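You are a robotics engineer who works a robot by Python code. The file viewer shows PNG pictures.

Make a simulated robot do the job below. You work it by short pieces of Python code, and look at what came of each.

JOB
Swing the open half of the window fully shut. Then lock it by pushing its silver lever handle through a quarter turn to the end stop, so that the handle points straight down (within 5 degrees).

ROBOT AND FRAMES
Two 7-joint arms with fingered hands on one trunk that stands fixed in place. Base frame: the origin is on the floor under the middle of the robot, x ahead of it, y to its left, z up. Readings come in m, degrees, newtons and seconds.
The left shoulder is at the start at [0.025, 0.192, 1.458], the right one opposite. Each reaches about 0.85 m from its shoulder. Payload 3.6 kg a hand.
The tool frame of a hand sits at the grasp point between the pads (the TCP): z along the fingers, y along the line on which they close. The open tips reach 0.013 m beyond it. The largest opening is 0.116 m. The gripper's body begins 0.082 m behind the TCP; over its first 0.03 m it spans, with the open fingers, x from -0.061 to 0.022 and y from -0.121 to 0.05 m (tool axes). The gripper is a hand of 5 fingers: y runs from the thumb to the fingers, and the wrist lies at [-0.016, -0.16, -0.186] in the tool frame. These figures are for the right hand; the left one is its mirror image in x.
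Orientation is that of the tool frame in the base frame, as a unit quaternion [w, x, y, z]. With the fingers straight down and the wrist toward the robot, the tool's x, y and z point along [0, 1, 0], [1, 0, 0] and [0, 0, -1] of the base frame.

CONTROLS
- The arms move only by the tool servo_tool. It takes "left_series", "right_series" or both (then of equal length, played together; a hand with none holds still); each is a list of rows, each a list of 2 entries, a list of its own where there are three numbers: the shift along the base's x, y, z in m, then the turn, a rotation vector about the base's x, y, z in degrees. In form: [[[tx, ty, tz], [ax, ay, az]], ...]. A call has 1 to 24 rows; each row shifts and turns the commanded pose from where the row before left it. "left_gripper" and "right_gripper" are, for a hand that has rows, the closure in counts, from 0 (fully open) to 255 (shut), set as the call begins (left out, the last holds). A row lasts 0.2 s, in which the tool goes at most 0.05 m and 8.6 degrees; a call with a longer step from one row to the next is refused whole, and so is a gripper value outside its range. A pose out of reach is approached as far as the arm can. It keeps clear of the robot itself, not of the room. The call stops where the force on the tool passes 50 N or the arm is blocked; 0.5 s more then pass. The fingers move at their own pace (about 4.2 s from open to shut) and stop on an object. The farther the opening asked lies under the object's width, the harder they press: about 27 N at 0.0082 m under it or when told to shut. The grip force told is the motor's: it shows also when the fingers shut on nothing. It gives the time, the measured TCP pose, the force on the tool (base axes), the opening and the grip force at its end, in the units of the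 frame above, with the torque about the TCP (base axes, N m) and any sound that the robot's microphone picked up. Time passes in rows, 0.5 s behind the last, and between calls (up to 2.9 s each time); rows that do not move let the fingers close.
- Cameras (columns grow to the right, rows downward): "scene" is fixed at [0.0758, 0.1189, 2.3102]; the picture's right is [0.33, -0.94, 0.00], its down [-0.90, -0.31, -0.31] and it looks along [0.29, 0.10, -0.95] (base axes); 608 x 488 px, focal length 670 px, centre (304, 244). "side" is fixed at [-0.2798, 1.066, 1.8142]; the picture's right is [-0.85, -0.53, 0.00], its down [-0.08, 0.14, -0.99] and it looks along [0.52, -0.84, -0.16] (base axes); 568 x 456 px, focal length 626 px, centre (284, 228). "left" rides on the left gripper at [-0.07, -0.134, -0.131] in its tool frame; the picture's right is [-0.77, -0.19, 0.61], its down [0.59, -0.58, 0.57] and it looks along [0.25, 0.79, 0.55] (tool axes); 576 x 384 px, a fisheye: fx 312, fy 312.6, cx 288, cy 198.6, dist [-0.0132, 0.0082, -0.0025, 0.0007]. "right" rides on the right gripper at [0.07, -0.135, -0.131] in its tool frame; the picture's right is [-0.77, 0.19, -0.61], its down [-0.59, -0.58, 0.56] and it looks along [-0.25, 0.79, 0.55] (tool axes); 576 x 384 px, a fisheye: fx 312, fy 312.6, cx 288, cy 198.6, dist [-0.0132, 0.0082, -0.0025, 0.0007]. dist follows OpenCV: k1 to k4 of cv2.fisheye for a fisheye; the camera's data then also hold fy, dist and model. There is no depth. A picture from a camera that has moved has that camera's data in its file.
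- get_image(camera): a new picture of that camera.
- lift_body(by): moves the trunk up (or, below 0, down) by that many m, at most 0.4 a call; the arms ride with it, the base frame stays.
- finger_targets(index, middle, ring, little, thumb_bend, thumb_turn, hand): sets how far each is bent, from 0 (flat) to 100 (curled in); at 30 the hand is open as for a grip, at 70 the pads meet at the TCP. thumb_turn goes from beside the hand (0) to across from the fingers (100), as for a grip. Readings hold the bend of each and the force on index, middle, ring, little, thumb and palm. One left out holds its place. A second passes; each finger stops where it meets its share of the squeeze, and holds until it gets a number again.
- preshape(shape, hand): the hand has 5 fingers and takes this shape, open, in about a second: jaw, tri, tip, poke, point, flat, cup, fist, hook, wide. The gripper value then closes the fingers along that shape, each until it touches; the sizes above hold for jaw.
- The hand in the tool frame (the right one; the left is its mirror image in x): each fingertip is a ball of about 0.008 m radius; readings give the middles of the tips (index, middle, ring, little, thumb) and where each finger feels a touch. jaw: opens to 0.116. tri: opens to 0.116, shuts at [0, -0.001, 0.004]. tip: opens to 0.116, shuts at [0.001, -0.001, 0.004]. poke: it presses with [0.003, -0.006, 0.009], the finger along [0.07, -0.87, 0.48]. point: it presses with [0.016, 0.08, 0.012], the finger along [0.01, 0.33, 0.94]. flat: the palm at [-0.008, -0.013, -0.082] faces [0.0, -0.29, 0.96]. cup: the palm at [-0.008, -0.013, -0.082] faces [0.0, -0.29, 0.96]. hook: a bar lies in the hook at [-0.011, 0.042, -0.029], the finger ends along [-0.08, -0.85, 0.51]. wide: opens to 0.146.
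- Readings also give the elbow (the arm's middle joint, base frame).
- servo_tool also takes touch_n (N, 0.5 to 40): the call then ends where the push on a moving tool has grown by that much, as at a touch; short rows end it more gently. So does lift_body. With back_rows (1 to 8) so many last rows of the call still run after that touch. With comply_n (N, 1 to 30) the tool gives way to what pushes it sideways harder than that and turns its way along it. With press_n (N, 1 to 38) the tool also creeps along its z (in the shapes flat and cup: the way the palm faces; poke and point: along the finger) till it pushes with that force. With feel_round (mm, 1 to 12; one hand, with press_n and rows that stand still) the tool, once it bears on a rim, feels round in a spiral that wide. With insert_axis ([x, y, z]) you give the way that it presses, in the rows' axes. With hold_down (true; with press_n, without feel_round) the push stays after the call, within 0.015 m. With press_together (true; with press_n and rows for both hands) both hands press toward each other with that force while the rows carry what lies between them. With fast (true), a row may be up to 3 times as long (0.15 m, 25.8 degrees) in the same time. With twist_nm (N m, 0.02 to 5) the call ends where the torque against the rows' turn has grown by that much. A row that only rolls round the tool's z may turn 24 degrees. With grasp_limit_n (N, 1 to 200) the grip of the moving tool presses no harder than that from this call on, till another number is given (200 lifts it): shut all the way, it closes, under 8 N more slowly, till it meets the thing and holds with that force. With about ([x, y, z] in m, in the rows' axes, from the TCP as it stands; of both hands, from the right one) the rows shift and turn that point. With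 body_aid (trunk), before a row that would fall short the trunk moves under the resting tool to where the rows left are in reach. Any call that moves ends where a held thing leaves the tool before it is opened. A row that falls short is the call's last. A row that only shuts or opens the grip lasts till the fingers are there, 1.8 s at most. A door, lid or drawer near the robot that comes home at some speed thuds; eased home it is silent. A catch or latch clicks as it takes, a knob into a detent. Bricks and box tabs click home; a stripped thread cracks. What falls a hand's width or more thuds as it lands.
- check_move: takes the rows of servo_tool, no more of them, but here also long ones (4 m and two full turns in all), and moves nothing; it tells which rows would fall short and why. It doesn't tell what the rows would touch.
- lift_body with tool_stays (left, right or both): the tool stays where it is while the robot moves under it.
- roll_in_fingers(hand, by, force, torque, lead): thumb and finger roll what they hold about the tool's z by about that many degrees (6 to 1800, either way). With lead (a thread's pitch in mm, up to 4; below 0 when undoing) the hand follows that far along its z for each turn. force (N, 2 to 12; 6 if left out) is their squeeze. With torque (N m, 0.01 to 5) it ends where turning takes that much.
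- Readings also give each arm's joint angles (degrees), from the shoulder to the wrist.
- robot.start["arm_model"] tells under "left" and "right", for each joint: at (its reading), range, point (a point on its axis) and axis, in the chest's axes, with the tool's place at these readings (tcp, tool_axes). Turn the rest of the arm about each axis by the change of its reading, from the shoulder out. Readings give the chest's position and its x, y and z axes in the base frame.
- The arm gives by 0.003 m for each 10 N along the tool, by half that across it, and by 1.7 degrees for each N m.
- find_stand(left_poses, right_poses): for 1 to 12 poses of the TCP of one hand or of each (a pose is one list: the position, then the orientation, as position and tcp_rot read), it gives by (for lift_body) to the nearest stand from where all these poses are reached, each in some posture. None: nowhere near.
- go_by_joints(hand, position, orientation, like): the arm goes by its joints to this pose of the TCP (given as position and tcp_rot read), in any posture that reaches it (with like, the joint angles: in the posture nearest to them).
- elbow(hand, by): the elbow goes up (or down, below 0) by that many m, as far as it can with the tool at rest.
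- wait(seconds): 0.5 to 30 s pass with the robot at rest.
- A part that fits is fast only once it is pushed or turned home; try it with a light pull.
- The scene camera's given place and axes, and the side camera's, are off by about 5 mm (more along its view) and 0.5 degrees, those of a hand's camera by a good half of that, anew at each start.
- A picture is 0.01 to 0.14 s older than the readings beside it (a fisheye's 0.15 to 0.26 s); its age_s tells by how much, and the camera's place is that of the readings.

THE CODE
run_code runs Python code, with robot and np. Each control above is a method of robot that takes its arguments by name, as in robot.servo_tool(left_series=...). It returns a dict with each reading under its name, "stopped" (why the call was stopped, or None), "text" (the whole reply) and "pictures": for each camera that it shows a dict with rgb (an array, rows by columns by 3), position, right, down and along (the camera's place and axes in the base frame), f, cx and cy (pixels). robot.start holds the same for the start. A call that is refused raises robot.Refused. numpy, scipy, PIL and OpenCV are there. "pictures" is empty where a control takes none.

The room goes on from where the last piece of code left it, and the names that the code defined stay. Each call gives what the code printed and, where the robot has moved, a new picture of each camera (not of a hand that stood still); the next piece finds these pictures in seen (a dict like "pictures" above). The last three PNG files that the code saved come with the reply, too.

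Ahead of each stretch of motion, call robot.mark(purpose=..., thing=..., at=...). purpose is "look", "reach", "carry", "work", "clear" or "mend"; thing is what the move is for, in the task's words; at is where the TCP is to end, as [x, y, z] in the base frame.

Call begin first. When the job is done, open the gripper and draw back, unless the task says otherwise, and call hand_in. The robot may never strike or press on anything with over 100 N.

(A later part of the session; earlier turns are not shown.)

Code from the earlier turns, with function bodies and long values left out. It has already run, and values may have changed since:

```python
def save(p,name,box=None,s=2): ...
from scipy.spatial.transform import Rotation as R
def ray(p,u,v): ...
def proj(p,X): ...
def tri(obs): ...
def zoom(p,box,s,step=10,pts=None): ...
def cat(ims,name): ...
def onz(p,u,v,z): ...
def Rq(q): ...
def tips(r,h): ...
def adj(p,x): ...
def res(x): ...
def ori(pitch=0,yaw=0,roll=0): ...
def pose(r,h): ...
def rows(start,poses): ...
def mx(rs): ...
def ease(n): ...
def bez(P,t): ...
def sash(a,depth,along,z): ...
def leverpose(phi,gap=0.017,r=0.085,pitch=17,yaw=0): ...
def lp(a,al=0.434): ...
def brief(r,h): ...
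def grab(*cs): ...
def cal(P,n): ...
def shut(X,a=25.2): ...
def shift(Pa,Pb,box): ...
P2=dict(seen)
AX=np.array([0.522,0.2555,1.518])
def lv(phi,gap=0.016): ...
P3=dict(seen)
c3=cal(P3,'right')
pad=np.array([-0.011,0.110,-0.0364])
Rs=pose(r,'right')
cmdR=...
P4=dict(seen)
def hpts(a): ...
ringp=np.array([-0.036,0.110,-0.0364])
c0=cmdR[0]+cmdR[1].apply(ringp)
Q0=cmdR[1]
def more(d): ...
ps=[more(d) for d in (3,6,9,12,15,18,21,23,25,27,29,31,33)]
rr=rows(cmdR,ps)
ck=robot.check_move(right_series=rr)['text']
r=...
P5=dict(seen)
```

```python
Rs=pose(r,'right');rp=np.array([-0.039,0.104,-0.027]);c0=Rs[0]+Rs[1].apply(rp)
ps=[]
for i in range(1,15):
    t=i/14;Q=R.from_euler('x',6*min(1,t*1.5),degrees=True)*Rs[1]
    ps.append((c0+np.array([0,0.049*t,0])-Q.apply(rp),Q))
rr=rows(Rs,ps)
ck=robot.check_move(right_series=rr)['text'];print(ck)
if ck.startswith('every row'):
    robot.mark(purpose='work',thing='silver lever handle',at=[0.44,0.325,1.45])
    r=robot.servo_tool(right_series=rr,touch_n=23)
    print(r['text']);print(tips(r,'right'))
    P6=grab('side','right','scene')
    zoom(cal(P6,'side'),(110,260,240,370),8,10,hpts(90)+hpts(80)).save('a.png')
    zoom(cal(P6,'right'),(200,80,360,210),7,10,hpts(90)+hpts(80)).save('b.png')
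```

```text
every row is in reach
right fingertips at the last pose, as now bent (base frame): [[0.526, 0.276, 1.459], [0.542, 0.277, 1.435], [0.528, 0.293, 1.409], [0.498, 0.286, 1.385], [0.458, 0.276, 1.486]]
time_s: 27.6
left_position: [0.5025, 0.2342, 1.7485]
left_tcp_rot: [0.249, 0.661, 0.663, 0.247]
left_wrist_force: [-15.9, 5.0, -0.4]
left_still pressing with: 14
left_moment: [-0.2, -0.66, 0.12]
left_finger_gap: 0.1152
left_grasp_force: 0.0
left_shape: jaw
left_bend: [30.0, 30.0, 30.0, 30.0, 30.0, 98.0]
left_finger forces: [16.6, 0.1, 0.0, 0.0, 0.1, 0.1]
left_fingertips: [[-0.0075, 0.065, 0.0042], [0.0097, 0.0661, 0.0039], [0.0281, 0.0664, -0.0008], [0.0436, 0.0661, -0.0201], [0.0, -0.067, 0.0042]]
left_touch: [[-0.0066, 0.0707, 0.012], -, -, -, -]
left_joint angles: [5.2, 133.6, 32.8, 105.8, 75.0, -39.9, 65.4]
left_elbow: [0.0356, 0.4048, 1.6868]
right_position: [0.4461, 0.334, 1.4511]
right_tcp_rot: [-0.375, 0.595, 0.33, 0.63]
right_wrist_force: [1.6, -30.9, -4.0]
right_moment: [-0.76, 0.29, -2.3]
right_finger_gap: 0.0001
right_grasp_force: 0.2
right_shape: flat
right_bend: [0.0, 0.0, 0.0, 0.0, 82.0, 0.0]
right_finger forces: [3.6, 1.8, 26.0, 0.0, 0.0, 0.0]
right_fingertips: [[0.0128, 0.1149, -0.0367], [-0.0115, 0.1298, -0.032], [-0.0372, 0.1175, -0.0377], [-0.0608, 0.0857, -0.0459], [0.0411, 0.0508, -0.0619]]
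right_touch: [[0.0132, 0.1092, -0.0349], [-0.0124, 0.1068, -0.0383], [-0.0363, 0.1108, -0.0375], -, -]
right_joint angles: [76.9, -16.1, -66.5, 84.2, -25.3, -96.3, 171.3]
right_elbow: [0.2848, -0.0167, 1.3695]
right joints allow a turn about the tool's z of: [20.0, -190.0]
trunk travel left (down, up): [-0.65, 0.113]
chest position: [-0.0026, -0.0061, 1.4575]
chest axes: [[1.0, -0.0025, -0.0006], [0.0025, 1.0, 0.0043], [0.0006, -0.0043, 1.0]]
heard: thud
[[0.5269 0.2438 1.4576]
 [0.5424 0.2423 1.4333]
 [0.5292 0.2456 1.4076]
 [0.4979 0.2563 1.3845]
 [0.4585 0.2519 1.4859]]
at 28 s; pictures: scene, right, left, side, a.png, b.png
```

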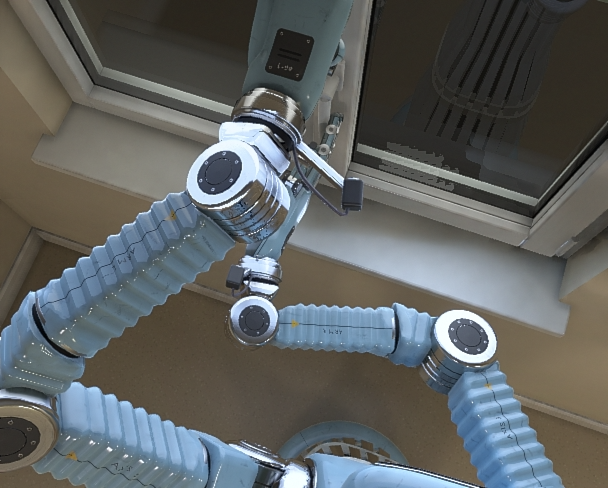

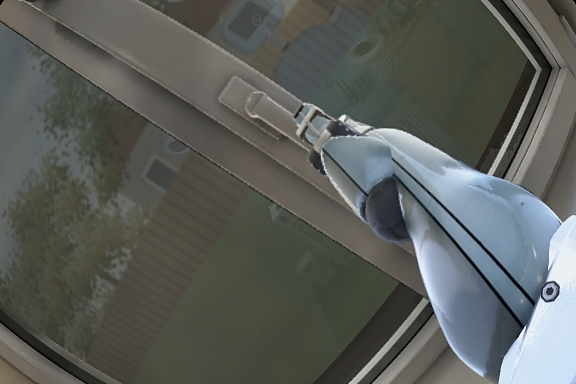

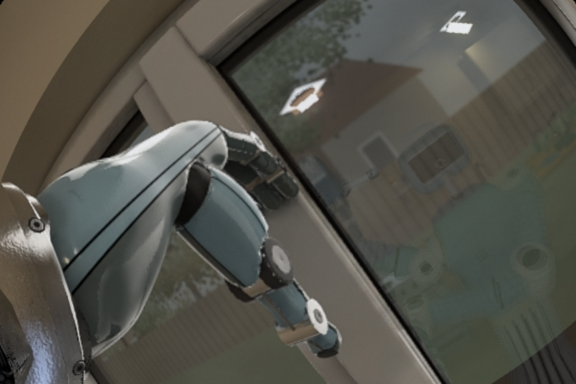

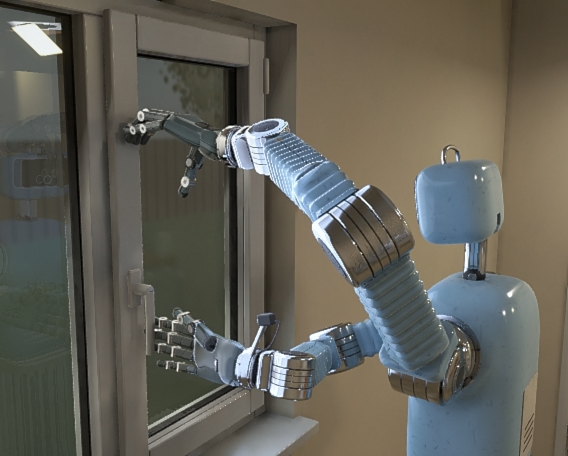

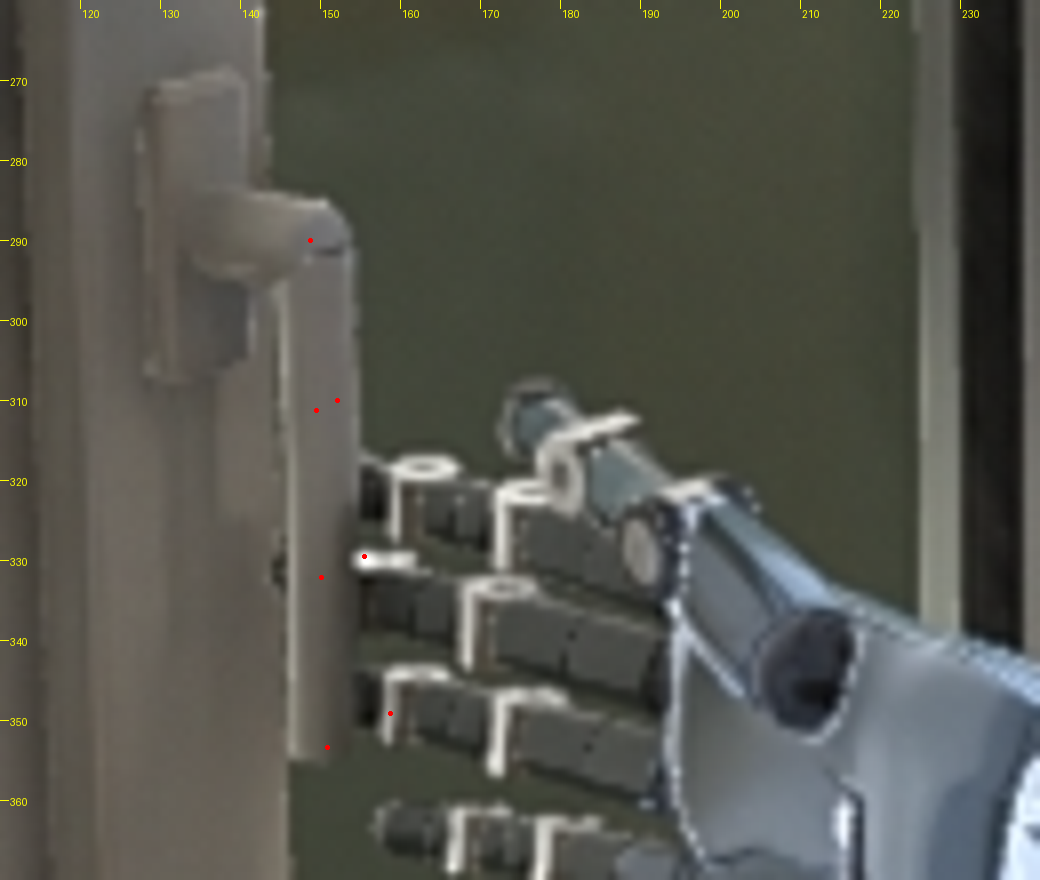

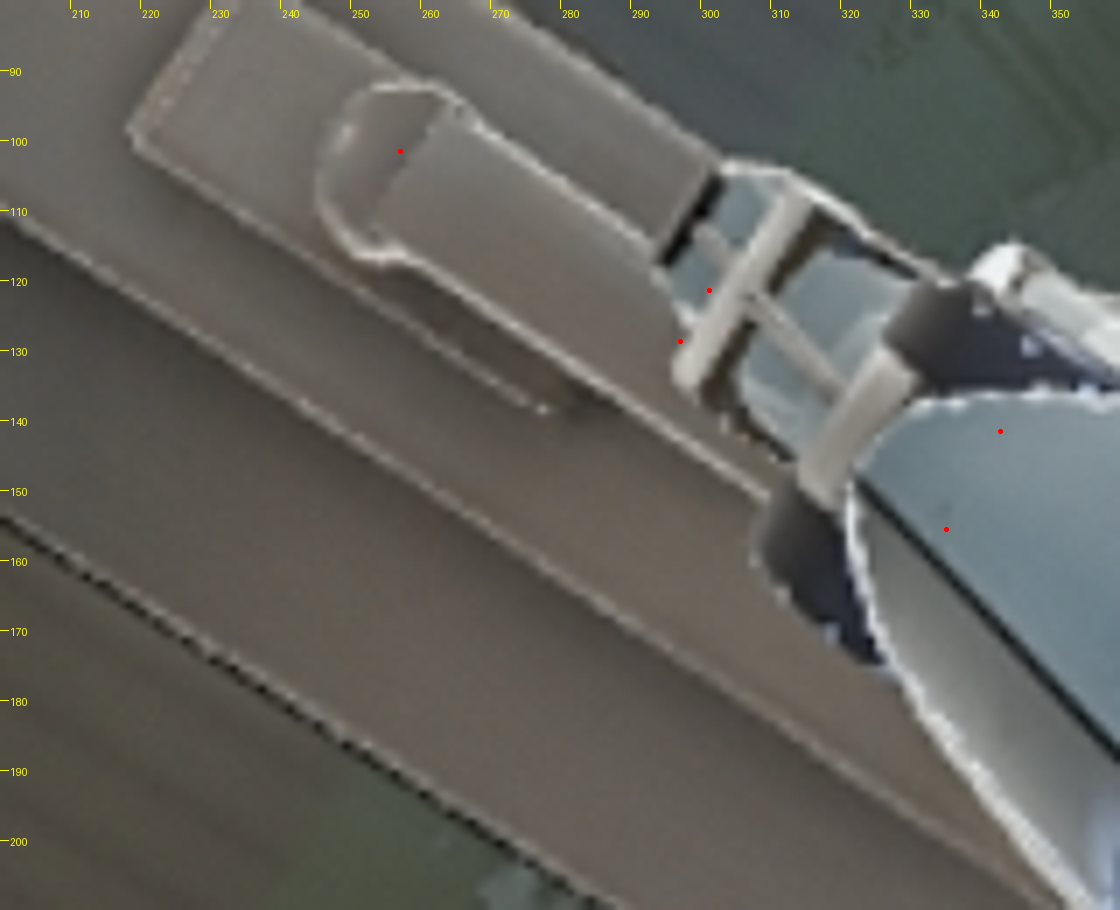

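```python
Rs=pose(r,'right');Ls=pose(r,'left');c0=Rs[0]+Rs[1].apply(pad)
pr=[];pl=[]
for t in ease(12):
    Q=R.from_euler('z',14*t*t,degrees=True)*R.from_euler('x',-12*t,degrees=True)*Rs[1]
    pr.append((c0+bez([[0,0,0],[0,-0.08,0],[-0.06,-0.14,0]],t)-Q.apply(pad),Q))
    pl.append((Ls[0]+bez([[0,0,0],[-0.05,0,0],[-0.12,0.02,0]],t),Ls[1]))
rr,rl=rows(Rs,pr),rows(Ls,pl)
ck=robot.check_move(right_series=rr,left_series=rl)['text'];print(ck)
if ck.startswith('every row'):
    robot.mark(purpose='clear',thing='silver lever handle and window',at=pr[-1][0].tolist())
    r=robot.servo_tool(right_series=rr,left_series=rl)
    print(r['text']);print(tips(r,'right'));print(tips(r,'left'))
    P7=grab('side','right','scene','left')
    zoom(cal(P7,'side'),(110,260,240,370),8,10,hpts(90)).save('a.png')
    zoom(cal(P7,'right'),(100,100,360,300),4,20,hpts(90)).save('b.png')
    zoom(cal(P7,'scene'),(290,50,400,190),7,10,hpts(90)).save('c.png')
```

```text
every row is in reach
left fingertips at the last pose, as now bent (base frame): [[0.442, 0.252, 1.781], [0.442, 0.27, 1.782], [0.439, 0.288, 1.785], [0.426, 0.304, 1.801], [0.34, 0.26, 1.697]]
right fingertips at the last pose, as now bent (base frame): [[0.465, 0.142, 1.458], [0.48, 0.142, 1.433], [0.469, 0.135, 1.409], [0.437, 0.131, 1.384], [0.396, 0.132, 1.484]]
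time_s: 31.4
left_position: [0.3881, 0.2593, 1.7445]
left_tcp_rot: [0.242, 0.665, 0.664, 0.241]
left_wrist_force: [0.3, -0.4, 0.7]
left_moment: [0.02, 0.0, 0.0]
left_finger_gap: 0.1152
left_grasp_force: 0.1
left_shape: jaw
left_bend: [30.0, 30.0, 30.0, 30.0, 30.0, 98.0]
left_finger forces: [0.0, 0.0, 0.0, 0.0, 0.0, 0.0]
left_fingertips: [[-0.0092, 0.0657, 0.0042], [0.0097, 0.0661, 0.0039], [0.0281, 0.0664, -0.0008], [0.0436, 0.0661, -0.0201], [0.0, -0.067, 0.0042]]
left_joint angles: [28.2, 113.5, 36.6, 119.2, 81.4, -67.6, 52.8]
left_elbow: [0.0291, 0.4707, 1.6032]
right_position: [0.3589, 0.1966, 1.434]
right_tcp_rot: [-0.414, 0.556, 0.487, 0.531]
right_wrist_force: [-0.2, 0.2, 0.4]
right_moment: [0.01, -0.01, 0.0]
right_finger_gap: 0.1081
right_grasp_force: 0.0
right_shape: flat
right_bend: [0.0, 0.0, 0.0, 0.0, 82.0, 0.0]
right_finger forces: [0.1, 0.0, 0.1, 0.0, 0.0, 0.1]
right_fingertips: [[0.0133, 0.1156, -0.0368], [-0.0127, 0.1275, -0.0309], [-0.036, 0.116, -0.0351], [-0.0608, 0.0857, -0.0459], [0.0411, 0.0508, -0.0619]]
right_joint angles: [59.8, 12.5, -68.1, 138.5, -20.2, -97.0, 148.6]
right_elbow: [0.3116, -0.1838, 1.3139]
left joints allow a turn about the tool's z of: [100.0, -70.0]
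right joints allow a turn about the tool's z of: [40.0, -300.0]
trunk travel left (down, up): [-0.65, 0.113]
chest position: [0.0013, 0.0011, 1.4576]
chest axes: [[1.0, 0.0001, -0.0032], [-0.0001, 1.0, -0.0003], [0.0032, 0.0003, 1.0]]
[[0.465  0.1409 1.4572]
 [0.4787 0.1418 1.4315]
 [0.4676 0.1374 1.4081]
 [0.4368 0.1299 1.3827]
 [0.3956 0.131  1.4835]]
[[0.4411 0.25   1.7835]
 [0.4413 0.2689 1.7839]
 [0.4385 0.2873 1.7877]
 [0.4259 0.3029 1.8023]
 [0.3394 0.2593 1.6983]]
at 31 s; pictures: scene, right, left, side, a.png, b.png, c.png
```

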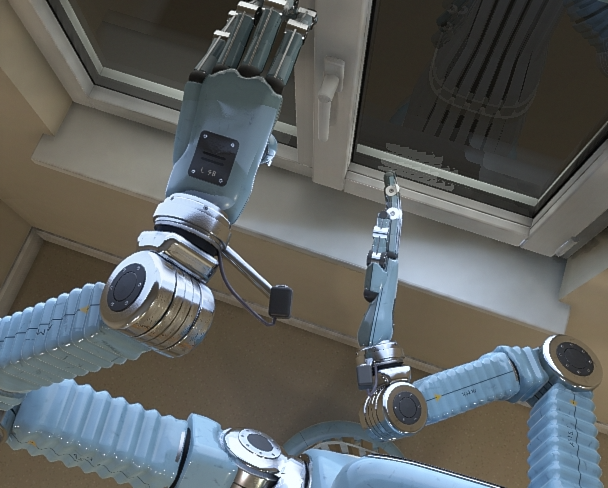

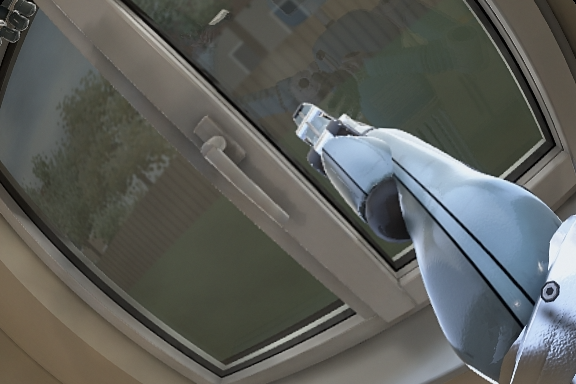

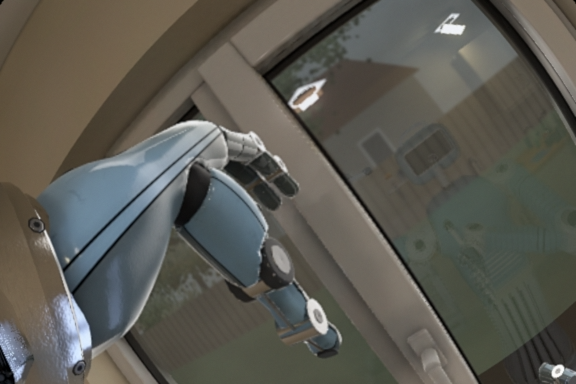

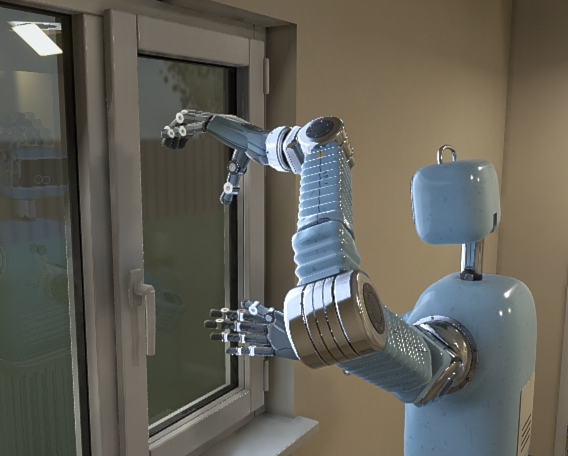

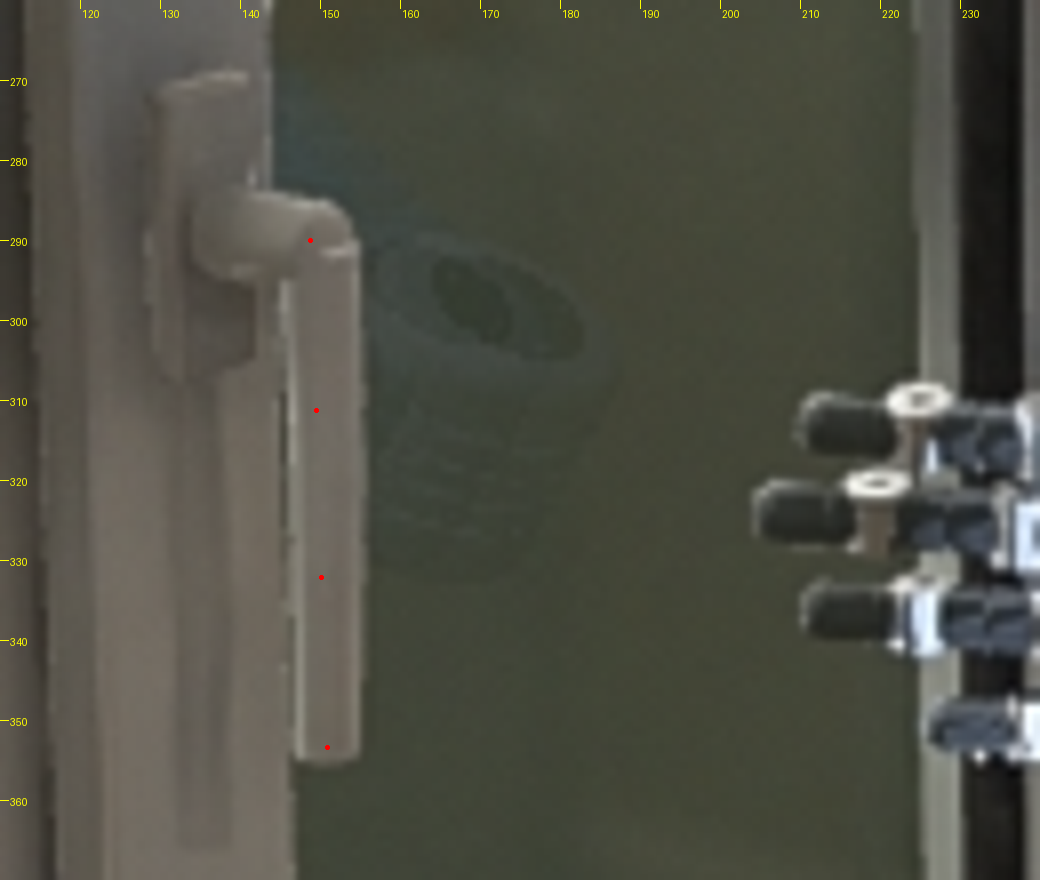

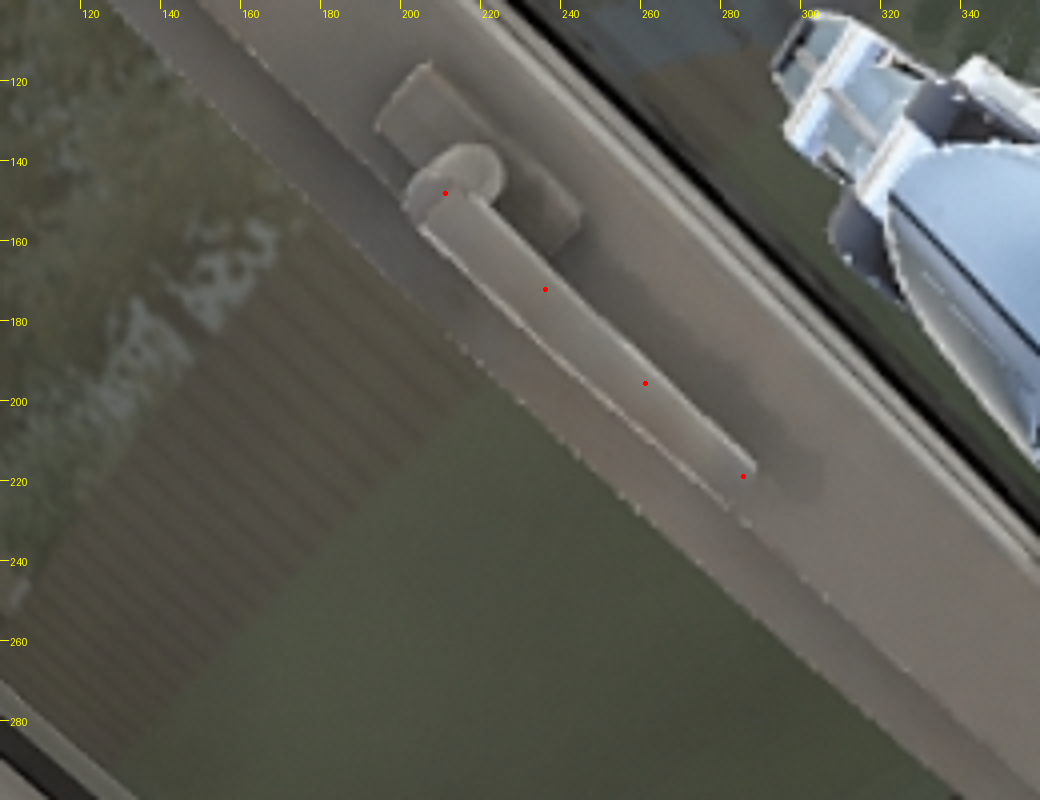

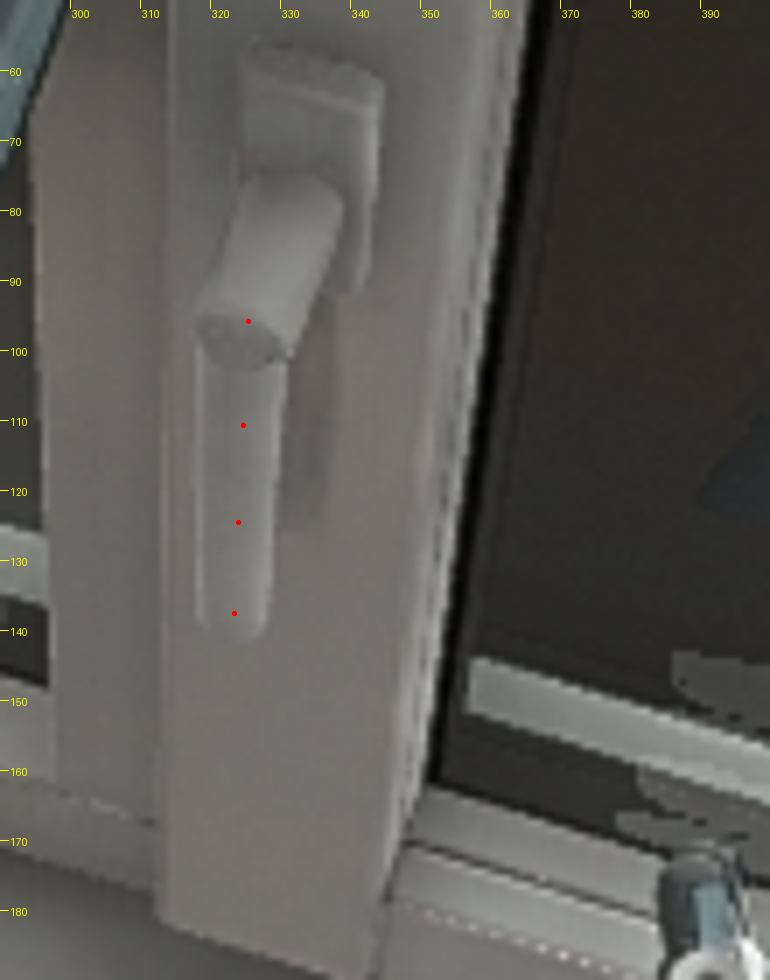

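```python
P8=grab('side','scene')
C7={n:cal(P7,n) for n in P7}
a=tri([(C7['scene'],324.5,98.5),(C7['side'],150.3,290.5),(C7['right'],210,150)])[0]
b=tri([(C7['scene'],323,139),(C7['side'],151,354.5),(C7['right'],285.5,221)])[0]
print(a,b,'deg from plumb',np.degrees(np.arctan2(b[1]-a[1],a[2]-b[2])))
for Pn in (P7,P8):
    print(shift(P2['side'],Pn['side'],(118,5,150,65)),shift(P2['side'],Pn['side'],(135,405,165,450)),shift(P2['side'],Pn['side'],(280,400,330,450)))
```

```text
[0.5179 0.2558 1.5178] [0.5204 0.2564 1.3957] deg from plumb 0.2825273983315586
(0.9081750851985481, array([ 0.7259, -0.0683], dtype=float32)) (0.9289150524279554, array([ 0.7433, -0.0778], dtype=float32)) (0.9916769612539363, array([-0.0678,  0.1614], dtype=float32))
(0.9083210483133196, array([ 0.7035, -0.0975], dtype=float32)) (0.9201937179234797, array([ 0.7781, -0.1334], dtype=float32)) (0.992477151948255, array([-0.0556,  0.1512], dtype=float32))
at 31 s; pictures: none, as the robot has not moved
```

Request:
hand_in()

```text
Handed in.
```

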